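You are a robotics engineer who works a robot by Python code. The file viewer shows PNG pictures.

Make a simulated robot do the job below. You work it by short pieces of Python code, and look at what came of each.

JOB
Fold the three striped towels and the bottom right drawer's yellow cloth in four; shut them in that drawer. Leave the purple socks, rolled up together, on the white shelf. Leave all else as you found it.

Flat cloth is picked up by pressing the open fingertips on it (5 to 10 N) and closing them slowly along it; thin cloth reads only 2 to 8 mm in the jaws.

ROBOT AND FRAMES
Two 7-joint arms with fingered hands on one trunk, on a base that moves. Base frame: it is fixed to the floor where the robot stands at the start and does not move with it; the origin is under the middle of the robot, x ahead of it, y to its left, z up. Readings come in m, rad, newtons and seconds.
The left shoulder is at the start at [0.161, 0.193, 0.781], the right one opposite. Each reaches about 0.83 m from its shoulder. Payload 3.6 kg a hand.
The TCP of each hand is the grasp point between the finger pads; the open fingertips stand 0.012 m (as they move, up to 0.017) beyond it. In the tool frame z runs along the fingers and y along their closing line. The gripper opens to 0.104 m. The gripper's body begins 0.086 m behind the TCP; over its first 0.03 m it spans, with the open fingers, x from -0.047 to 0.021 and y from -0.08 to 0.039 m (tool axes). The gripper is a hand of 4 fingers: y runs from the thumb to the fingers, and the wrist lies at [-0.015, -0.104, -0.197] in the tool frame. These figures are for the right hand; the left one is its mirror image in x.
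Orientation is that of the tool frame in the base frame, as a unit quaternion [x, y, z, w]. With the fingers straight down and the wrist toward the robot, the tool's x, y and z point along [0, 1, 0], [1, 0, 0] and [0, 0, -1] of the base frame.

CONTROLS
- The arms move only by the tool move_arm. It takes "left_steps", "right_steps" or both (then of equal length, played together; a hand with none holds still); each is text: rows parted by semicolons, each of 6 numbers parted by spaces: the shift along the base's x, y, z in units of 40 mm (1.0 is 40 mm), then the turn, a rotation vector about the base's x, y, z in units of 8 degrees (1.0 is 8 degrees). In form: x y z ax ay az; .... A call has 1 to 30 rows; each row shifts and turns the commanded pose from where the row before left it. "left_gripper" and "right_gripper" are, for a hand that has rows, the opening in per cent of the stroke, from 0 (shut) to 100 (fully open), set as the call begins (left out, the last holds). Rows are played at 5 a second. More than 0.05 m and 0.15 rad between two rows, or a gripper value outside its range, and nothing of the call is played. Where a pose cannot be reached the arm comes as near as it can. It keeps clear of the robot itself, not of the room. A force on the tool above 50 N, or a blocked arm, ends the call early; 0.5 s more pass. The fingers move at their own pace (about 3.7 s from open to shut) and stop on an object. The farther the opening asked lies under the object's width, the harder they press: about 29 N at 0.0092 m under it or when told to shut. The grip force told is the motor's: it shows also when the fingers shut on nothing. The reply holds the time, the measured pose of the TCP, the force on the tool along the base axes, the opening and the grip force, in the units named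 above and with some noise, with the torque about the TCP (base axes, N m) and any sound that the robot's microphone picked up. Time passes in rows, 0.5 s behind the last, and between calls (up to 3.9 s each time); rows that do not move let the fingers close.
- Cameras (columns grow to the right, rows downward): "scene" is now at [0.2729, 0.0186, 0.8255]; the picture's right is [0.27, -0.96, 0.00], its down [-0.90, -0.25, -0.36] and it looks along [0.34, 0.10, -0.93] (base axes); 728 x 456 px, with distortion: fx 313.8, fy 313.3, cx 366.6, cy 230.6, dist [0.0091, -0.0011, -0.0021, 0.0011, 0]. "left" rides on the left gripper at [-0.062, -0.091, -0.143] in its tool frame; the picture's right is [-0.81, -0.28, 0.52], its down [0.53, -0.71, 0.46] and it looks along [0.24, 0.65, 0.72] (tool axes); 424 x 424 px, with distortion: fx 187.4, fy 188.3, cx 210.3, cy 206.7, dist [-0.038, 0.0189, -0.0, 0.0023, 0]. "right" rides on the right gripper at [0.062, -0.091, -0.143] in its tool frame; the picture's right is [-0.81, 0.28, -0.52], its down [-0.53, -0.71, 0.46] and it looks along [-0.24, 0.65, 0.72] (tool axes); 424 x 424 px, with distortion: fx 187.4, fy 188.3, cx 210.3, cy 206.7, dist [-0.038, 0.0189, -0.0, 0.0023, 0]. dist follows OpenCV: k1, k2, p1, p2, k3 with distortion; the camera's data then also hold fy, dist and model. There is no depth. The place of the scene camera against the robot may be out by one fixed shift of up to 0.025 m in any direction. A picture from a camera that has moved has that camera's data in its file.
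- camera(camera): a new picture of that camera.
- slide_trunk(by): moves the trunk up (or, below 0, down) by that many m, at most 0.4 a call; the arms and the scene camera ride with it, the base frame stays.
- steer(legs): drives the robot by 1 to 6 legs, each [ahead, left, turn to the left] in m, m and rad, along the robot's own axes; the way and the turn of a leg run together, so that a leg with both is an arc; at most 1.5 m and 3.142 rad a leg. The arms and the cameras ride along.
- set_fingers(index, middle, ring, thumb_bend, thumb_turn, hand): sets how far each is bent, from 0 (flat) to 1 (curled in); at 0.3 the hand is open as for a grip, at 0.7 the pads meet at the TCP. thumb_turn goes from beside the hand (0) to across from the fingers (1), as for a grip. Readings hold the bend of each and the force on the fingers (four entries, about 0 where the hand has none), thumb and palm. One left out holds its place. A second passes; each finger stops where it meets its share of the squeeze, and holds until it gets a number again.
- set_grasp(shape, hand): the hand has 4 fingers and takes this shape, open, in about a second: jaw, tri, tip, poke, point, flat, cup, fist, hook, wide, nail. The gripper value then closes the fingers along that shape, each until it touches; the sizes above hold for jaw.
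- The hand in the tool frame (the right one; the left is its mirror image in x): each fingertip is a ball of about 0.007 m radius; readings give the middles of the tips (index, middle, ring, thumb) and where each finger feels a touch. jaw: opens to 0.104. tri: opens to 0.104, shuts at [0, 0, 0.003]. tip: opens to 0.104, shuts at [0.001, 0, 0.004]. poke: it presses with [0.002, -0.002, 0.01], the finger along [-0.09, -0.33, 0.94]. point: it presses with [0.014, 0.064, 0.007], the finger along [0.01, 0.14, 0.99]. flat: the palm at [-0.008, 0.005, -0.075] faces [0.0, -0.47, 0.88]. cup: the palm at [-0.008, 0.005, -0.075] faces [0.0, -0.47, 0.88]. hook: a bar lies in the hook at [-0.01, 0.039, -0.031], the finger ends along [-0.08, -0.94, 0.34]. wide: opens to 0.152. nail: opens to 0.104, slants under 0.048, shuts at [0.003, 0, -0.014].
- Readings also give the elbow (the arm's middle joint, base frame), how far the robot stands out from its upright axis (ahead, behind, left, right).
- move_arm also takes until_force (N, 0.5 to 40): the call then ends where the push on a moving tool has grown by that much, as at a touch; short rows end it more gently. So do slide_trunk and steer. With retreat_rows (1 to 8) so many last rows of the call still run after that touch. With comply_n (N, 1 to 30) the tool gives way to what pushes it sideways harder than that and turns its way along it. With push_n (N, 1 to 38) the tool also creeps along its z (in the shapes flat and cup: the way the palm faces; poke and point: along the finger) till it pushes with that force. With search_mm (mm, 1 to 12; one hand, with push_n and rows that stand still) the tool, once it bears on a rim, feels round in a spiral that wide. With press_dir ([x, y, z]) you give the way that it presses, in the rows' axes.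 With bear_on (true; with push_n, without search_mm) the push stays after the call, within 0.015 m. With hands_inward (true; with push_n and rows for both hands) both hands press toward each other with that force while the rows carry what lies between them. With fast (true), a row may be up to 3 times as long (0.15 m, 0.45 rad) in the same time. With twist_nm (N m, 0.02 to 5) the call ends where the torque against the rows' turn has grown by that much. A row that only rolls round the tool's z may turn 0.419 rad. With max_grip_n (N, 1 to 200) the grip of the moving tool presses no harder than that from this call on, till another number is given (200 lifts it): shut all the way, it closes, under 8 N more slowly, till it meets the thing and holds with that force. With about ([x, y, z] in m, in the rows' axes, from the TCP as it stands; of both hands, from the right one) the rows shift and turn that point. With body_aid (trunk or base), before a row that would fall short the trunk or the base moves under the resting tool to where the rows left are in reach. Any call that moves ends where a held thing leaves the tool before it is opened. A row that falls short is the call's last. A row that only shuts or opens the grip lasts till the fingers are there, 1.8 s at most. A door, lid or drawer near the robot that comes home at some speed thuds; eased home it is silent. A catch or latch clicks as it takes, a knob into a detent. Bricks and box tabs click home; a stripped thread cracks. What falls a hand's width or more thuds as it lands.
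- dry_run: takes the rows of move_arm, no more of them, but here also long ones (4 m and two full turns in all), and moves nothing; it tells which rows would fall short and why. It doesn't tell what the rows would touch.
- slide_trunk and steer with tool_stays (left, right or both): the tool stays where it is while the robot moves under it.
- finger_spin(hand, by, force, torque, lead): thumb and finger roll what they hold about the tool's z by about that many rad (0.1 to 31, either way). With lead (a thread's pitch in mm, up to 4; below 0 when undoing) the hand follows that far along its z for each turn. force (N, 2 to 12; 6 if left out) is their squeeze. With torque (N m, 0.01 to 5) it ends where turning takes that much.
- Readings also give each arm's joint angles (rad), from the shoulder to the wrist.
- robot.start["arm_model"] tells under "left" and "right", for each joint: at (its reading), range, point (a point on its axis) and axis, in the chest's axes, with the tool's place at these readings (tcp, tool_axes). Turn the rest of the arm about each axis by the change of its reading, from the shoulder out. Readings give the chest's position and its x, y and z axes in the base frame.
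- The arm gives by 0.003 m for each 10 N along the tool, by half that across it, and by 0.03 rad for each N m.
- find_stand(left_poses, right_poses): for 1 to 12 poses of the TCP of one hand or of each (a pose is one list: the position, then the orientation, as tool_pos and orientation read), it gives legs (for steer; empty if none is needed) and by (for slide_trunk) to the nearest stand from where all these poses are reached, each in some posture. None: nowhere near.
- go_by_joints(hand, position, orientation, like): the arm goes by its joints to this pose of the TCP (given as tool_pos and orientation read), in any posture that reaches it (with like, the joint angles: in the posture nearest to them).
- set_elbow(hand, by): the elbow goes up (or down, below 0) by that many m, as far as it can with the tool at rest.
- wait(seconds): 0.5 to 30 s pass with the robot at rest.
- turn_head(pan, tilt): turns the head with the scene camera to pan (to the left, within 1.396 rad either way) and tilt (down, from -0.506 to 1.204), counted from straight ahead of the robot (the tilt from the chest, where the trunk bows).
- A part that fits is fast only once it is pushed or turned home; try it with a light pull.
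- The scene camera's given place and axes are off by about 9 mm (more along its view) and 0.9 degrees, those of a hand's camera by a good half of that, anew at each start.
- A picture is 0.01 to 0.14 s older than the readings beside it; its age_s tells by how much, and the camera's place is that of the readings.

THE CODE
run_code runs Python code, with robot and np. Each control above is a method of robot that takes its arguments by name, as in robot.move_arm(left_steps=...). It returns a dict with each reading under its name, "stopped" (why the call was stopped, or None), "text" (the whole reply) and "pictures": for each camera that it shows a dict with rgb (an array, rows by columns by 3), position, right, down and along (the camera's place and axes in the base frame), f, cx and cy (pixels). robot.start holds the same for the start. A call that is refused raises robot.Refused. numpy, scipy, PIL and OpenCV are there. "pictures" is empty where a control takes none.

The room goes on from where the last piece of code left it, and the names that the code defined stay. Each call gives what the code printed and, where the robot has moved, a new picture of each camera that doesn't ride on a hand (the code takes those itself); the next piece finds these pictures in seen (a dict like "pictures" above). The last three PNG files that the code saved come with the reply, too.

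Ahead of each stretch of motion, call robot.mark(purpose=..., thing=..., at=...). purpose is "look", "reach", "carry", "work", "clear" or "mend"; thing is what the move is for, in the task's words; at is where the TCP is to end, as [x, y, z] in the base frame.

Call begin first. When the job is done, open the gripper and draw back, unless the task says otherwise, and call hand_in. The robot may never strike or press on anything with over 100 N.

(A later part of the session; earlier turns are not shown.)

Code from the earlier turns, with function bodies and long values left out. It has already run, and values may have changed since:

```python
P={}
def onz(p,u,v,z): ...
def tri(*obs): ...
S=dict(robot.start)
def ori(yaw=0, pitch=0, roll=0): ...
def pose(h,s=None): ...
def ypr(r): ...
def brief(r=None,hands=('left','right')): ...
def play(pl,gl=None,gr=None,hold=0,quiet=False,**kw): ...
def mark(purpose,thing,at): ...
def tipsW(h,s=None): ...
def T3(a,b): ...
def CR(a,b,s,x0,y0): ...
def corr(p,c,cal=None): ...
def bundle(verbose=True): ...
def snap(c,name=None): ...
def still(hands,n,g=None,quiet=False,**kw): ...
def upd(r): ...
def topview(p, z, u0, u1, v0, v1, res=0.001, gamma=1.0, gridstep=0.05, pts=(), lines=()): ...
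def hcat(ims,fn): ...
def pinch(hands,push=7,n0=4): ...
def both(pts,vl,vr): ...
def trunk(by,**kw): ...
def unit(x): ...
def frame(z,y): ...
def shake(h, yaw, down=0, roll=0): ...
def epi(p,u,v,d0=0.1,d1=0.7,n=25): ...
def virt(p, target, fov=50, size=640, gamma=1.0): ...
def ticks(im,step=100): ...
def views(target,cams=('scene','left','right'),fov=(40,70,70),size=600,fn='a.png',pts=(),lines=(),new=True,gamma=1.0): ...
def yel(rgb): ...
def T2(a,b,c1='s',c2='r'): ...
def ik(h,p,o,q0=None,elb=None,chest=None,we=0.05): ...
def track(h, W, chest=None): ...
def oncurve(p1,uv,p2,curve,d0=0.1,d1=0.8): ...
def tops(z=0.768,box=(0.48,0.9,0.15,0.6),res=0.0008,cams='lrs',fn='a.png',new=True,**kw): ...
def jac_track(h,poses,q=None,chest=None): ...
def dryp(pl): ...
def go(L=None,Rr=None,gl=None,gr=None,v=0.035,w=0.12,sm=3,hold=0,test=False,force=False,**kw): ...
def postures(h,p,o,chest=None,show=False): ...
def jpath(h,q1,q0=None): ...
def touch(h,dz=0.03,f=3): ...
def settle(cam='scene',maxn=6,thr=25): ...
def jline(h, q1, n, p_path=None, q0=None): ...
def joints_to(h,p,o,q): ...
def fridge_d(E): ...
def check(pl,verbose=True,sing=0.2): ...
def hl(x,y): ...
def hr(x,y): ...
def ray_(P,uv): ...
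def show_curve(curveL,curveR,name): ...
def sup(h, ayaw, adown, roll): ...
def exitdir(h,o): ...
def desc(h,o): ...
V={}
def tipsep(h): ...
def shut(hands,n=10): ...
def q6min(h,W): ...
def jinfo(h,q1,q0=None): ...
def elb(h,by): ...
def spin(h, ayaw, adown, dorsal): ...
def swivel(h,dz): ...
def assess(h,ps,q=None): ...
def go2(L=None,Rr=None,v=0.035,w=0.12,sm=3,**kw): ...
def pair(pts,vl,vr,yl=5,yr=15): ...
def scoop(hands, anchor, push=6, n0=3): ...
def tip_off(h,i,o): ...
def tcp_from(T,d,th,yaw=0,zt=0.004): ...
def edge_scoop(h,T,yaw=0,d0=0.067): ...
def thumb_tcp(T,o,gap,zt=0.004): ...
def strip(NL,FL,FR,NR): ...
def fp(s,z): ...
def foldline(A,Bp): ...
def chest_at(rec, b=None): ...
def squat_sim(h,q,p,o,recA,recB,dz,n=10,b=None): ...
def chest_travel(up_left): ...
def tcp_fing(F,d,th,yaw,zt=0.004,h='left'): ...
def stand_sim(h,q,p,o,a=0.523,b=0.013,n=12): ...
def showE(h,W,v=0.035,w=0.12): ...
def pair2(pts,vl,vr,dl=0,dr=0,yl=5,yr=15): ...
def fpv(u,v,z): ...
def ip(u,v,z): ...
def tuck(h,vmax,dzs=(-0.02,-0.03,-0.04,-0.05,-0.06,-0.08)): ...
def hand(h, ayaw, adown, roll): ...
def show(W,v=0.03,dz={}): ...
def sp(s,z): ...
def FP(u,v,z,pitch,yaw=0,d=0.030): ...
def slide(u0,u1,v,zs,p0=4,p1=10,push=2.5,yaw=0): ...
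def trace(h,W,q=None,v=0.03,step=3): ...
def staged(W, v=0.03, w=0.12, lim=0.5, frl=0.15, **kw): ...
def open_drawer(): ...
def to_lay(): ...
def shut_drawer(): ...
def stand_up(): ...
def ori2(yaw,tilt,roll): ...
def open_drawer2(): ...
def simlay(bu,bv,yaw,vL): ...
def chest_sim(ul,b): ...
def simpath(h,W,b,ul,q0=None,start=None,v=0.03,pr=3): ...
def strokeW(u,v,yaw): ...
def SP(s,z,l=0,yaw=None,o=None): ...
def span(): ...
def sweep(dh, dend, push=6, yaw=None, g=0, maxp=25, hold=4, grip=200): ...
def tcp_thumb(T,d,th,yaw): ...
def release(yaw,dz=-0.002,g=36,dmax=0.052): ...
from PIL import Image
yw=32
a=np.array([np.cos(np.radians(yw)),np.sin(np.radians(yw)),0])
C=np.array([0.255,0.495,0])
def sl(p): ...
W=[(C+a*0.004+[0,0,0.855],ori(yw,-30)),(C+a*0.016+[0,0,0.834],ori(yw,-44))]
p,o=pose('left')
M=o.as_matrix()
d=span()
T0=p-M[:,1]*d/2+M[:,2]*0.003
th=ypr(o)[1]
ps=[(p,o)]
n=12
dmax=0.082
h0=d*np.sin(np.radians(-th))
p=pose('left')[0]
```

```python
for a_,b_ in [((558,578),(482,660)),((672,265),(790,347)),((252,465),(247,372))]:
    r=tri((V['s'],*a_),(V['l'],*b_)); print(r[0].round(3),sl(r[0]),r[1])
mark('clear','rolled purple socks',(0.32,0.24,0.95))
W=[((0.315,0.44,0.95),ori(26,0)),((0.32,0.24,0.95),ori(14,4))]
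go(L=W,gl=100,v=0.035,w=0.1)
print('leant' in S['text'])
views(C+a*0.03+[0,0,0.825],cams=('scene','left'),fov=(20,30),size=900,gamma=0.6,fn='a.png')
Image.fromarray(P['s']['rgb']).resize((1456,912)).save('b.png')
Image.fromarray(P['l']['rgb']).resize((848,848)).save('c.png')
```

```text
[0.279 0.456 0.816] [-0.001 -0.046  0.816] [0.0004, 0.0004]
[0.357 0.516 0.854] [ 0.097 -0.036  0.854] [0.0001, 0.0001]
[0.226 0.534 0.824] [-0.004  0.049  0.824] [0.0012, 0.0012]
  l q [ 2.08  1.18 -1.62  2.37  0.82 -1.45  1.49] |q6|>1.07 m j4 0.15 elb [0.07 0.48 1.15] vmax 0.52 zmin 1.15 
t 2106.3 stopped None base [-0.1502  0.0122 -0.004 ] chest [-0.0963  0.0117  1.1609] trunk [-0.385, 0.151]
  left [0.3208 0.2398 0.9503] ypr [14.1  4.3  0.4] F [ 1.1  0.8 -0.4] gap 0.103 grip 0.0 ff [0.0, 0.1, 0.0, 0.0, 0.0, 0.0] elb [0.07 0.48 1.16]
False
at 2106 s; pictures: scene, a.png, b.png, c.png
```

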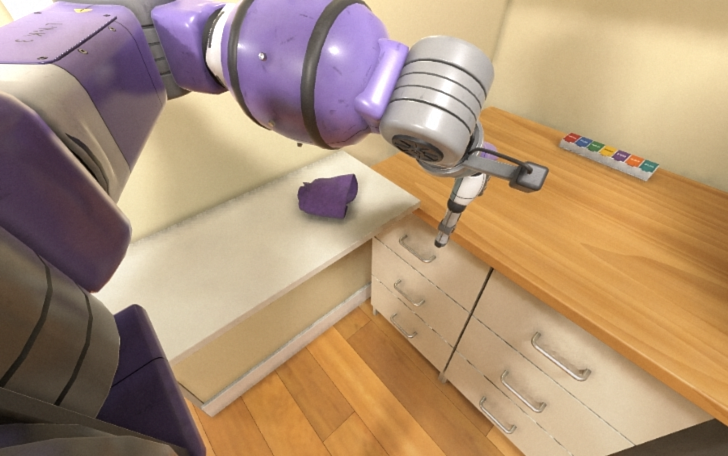

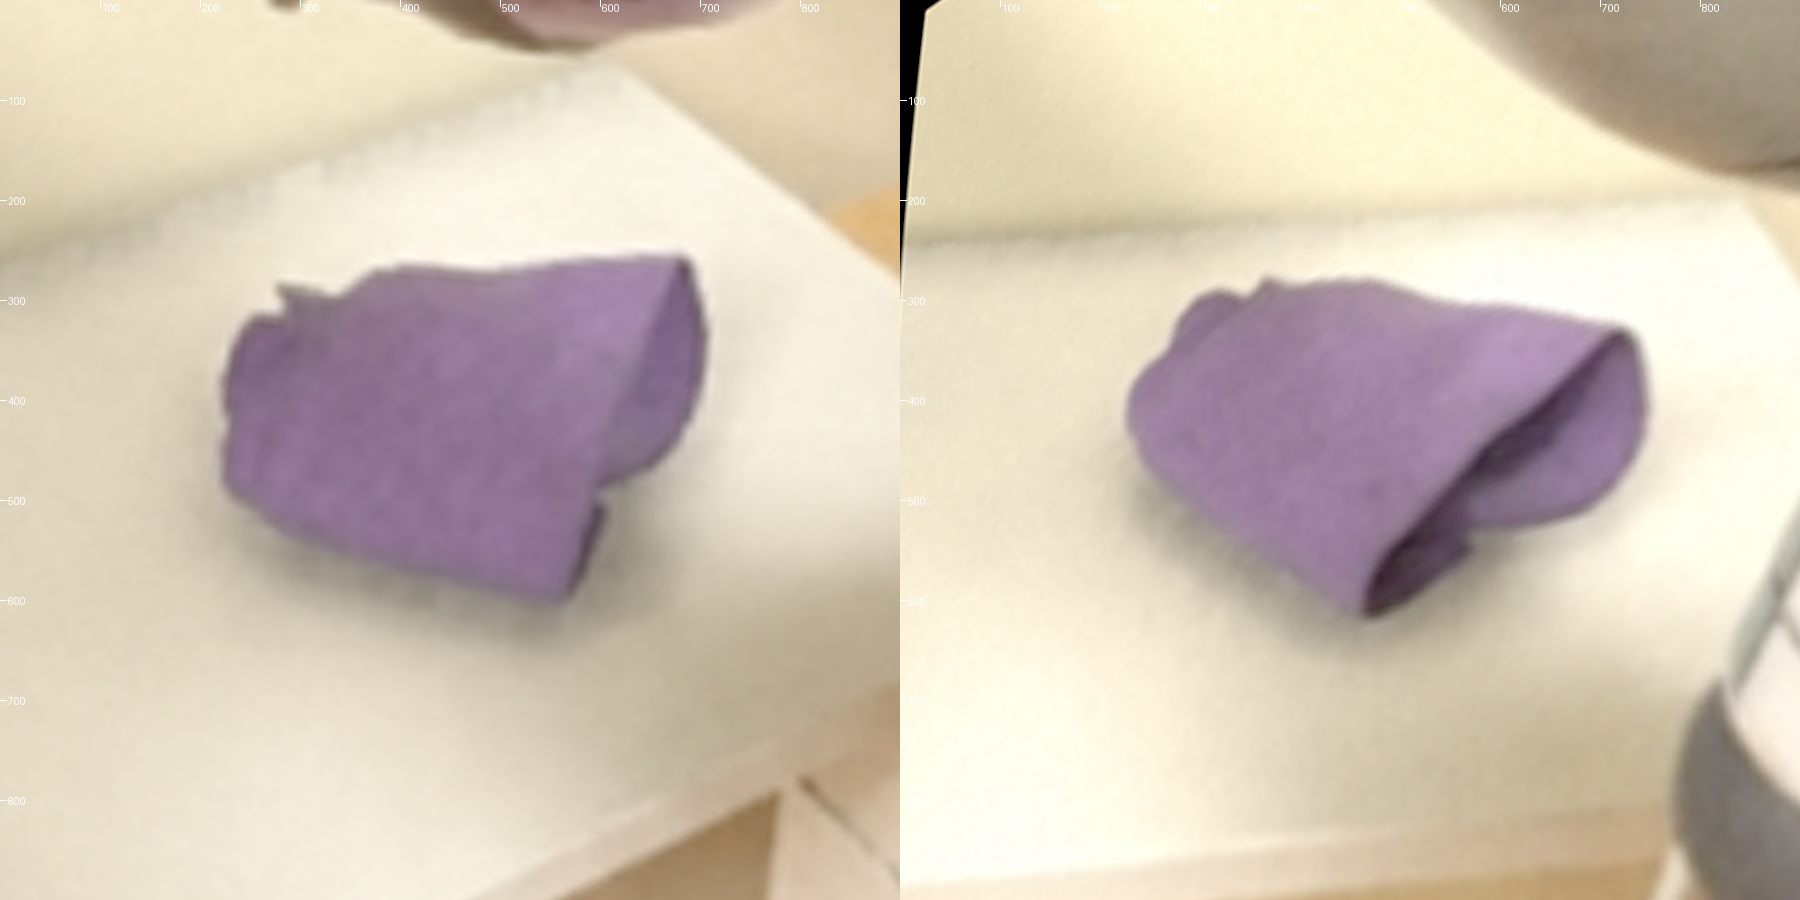

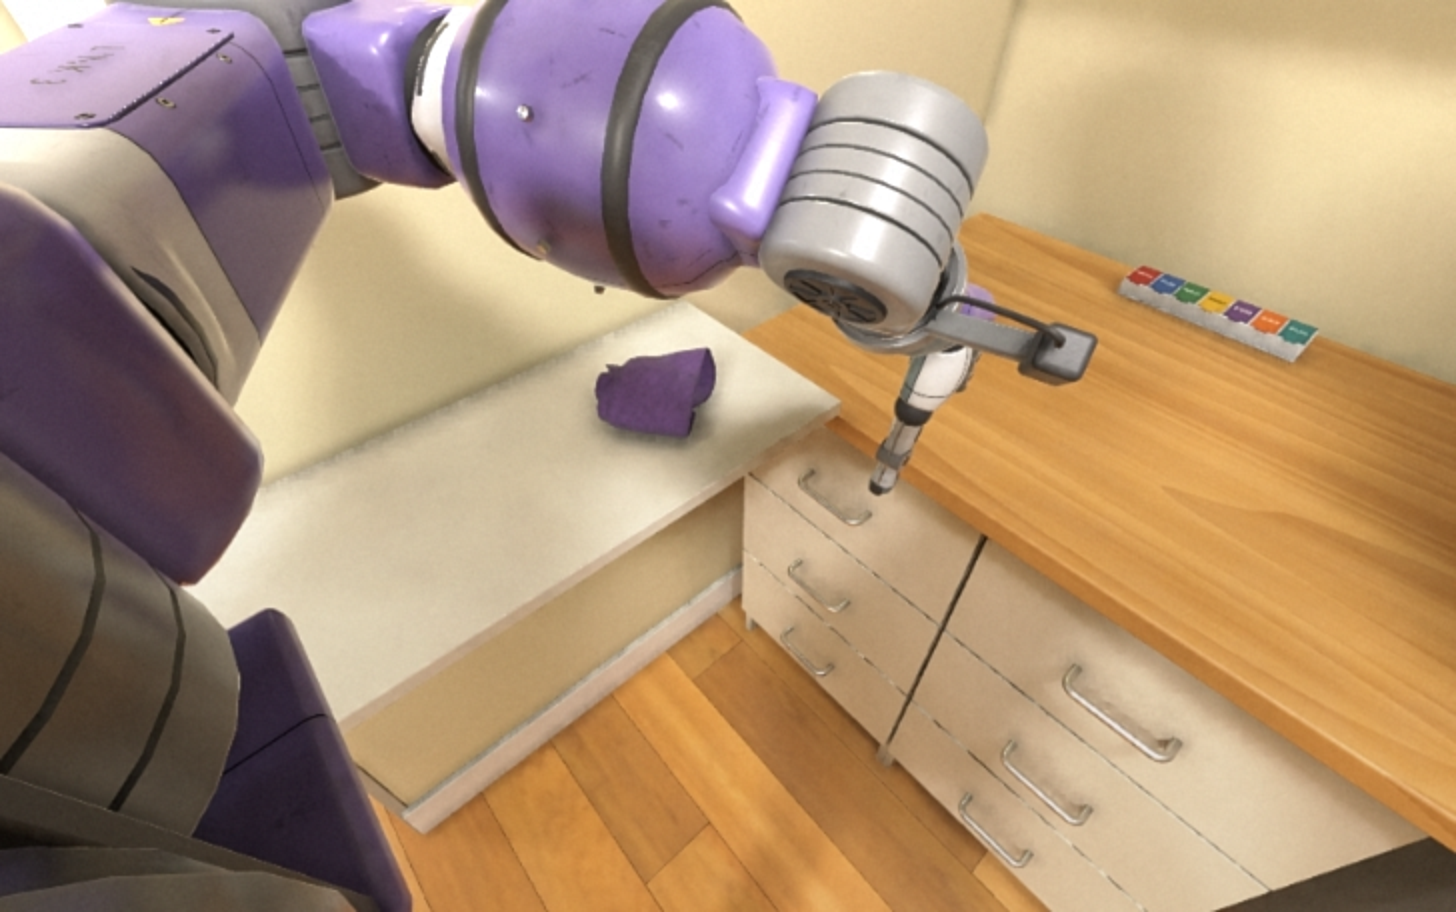

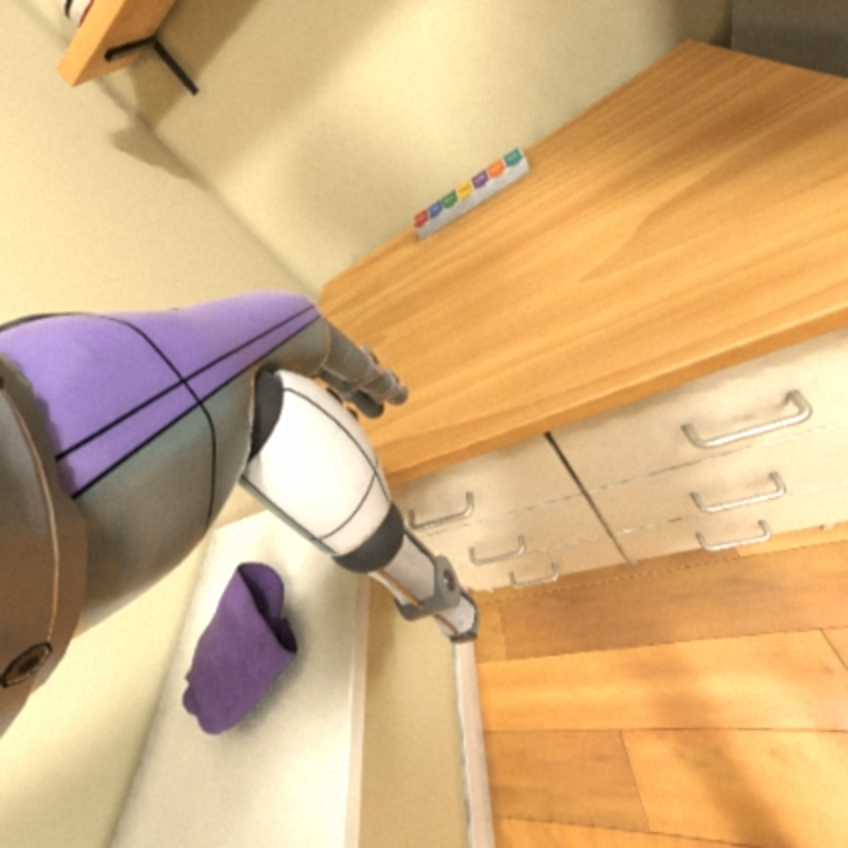

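```python
old=P['s']['rgb'].astype(float)[160:235,285:370].copy()
upd(robot.wait(seconds=4))
views(C+a*0.03+[0,0,0.825],cams=('scene','left'),fov=(20,30),size=700,gamma=0.6,fn='a.png')
new=P['s']['rgb'].astype(float)[160:235,285:370]
m=lambda x:(x[...,1]<0.8*x[...,2])
print('mask px',m(old).sum(),m(new).sum(),'changed',(m(old)^m(new)).sum())
snap('right','r'); Image.fromarray(P['r']['rgb']).resize((848,848)).save('b.png')
brief(); print(S['text'][-200:])
```

```text
mask px 1769 1765 changed 22
t 2110.3 stopped None base [-0.1502  0.0122 -0.004 ] chest [-0.0964  0.0118  1.1609] trunk [-0.385, 0.151]
  left [0.3206 0.2402 0.9503] ypr [14.1  4.4  0.3] F [ 1.1  0.7 -0.4] gap 0.103 grip 0.0 ff [0.0, 0.0, 0.0, 0.0, 0.1, 0.0] elb [0.07 0.48 1.16]
  right [-0.1349 -0.3484  0.5108] ypr [  4.8 -34.4  -0.1] F [ 0.2 -1.  -2.7] gap 0.058 grip 0.1 ff [0.0, 0.1, 0.1, 0.0, 0.1, 0.0] elb [-0.25 -0.39  0.99]
0.54, 0.26, 0.53, 0.48]
chest position: [-0.0971, -0.0015, 1.1609]
chest axes: [[0.863, 0.1178, -0.4913], [-0.1353, 0.9908, 0.0], [0.4868, 0.0665, 0.871]]
head pan, tilt: [0.85, 0.801]
stops so far: 4
at 2110 s; pictures: scene, a.png, b.png
```

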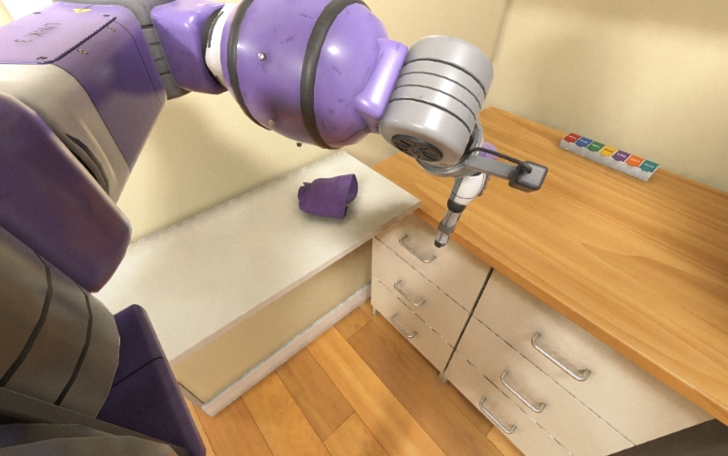

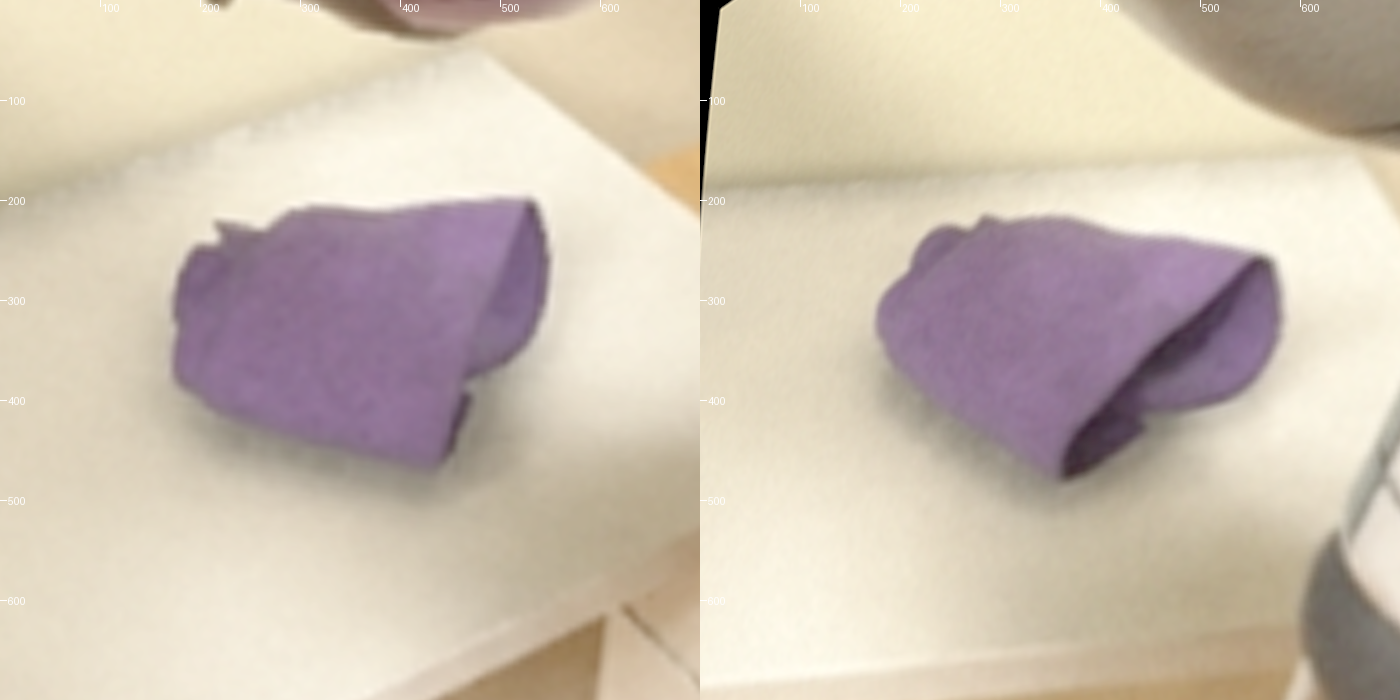

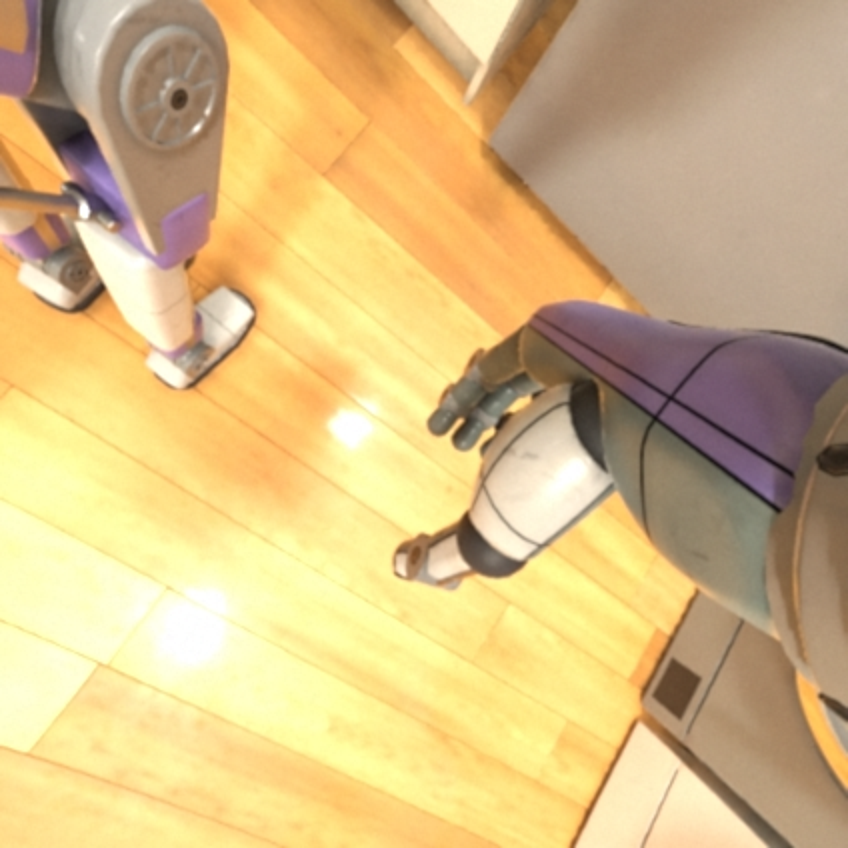

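Request:
hand_in()

```text
Handed in.
```

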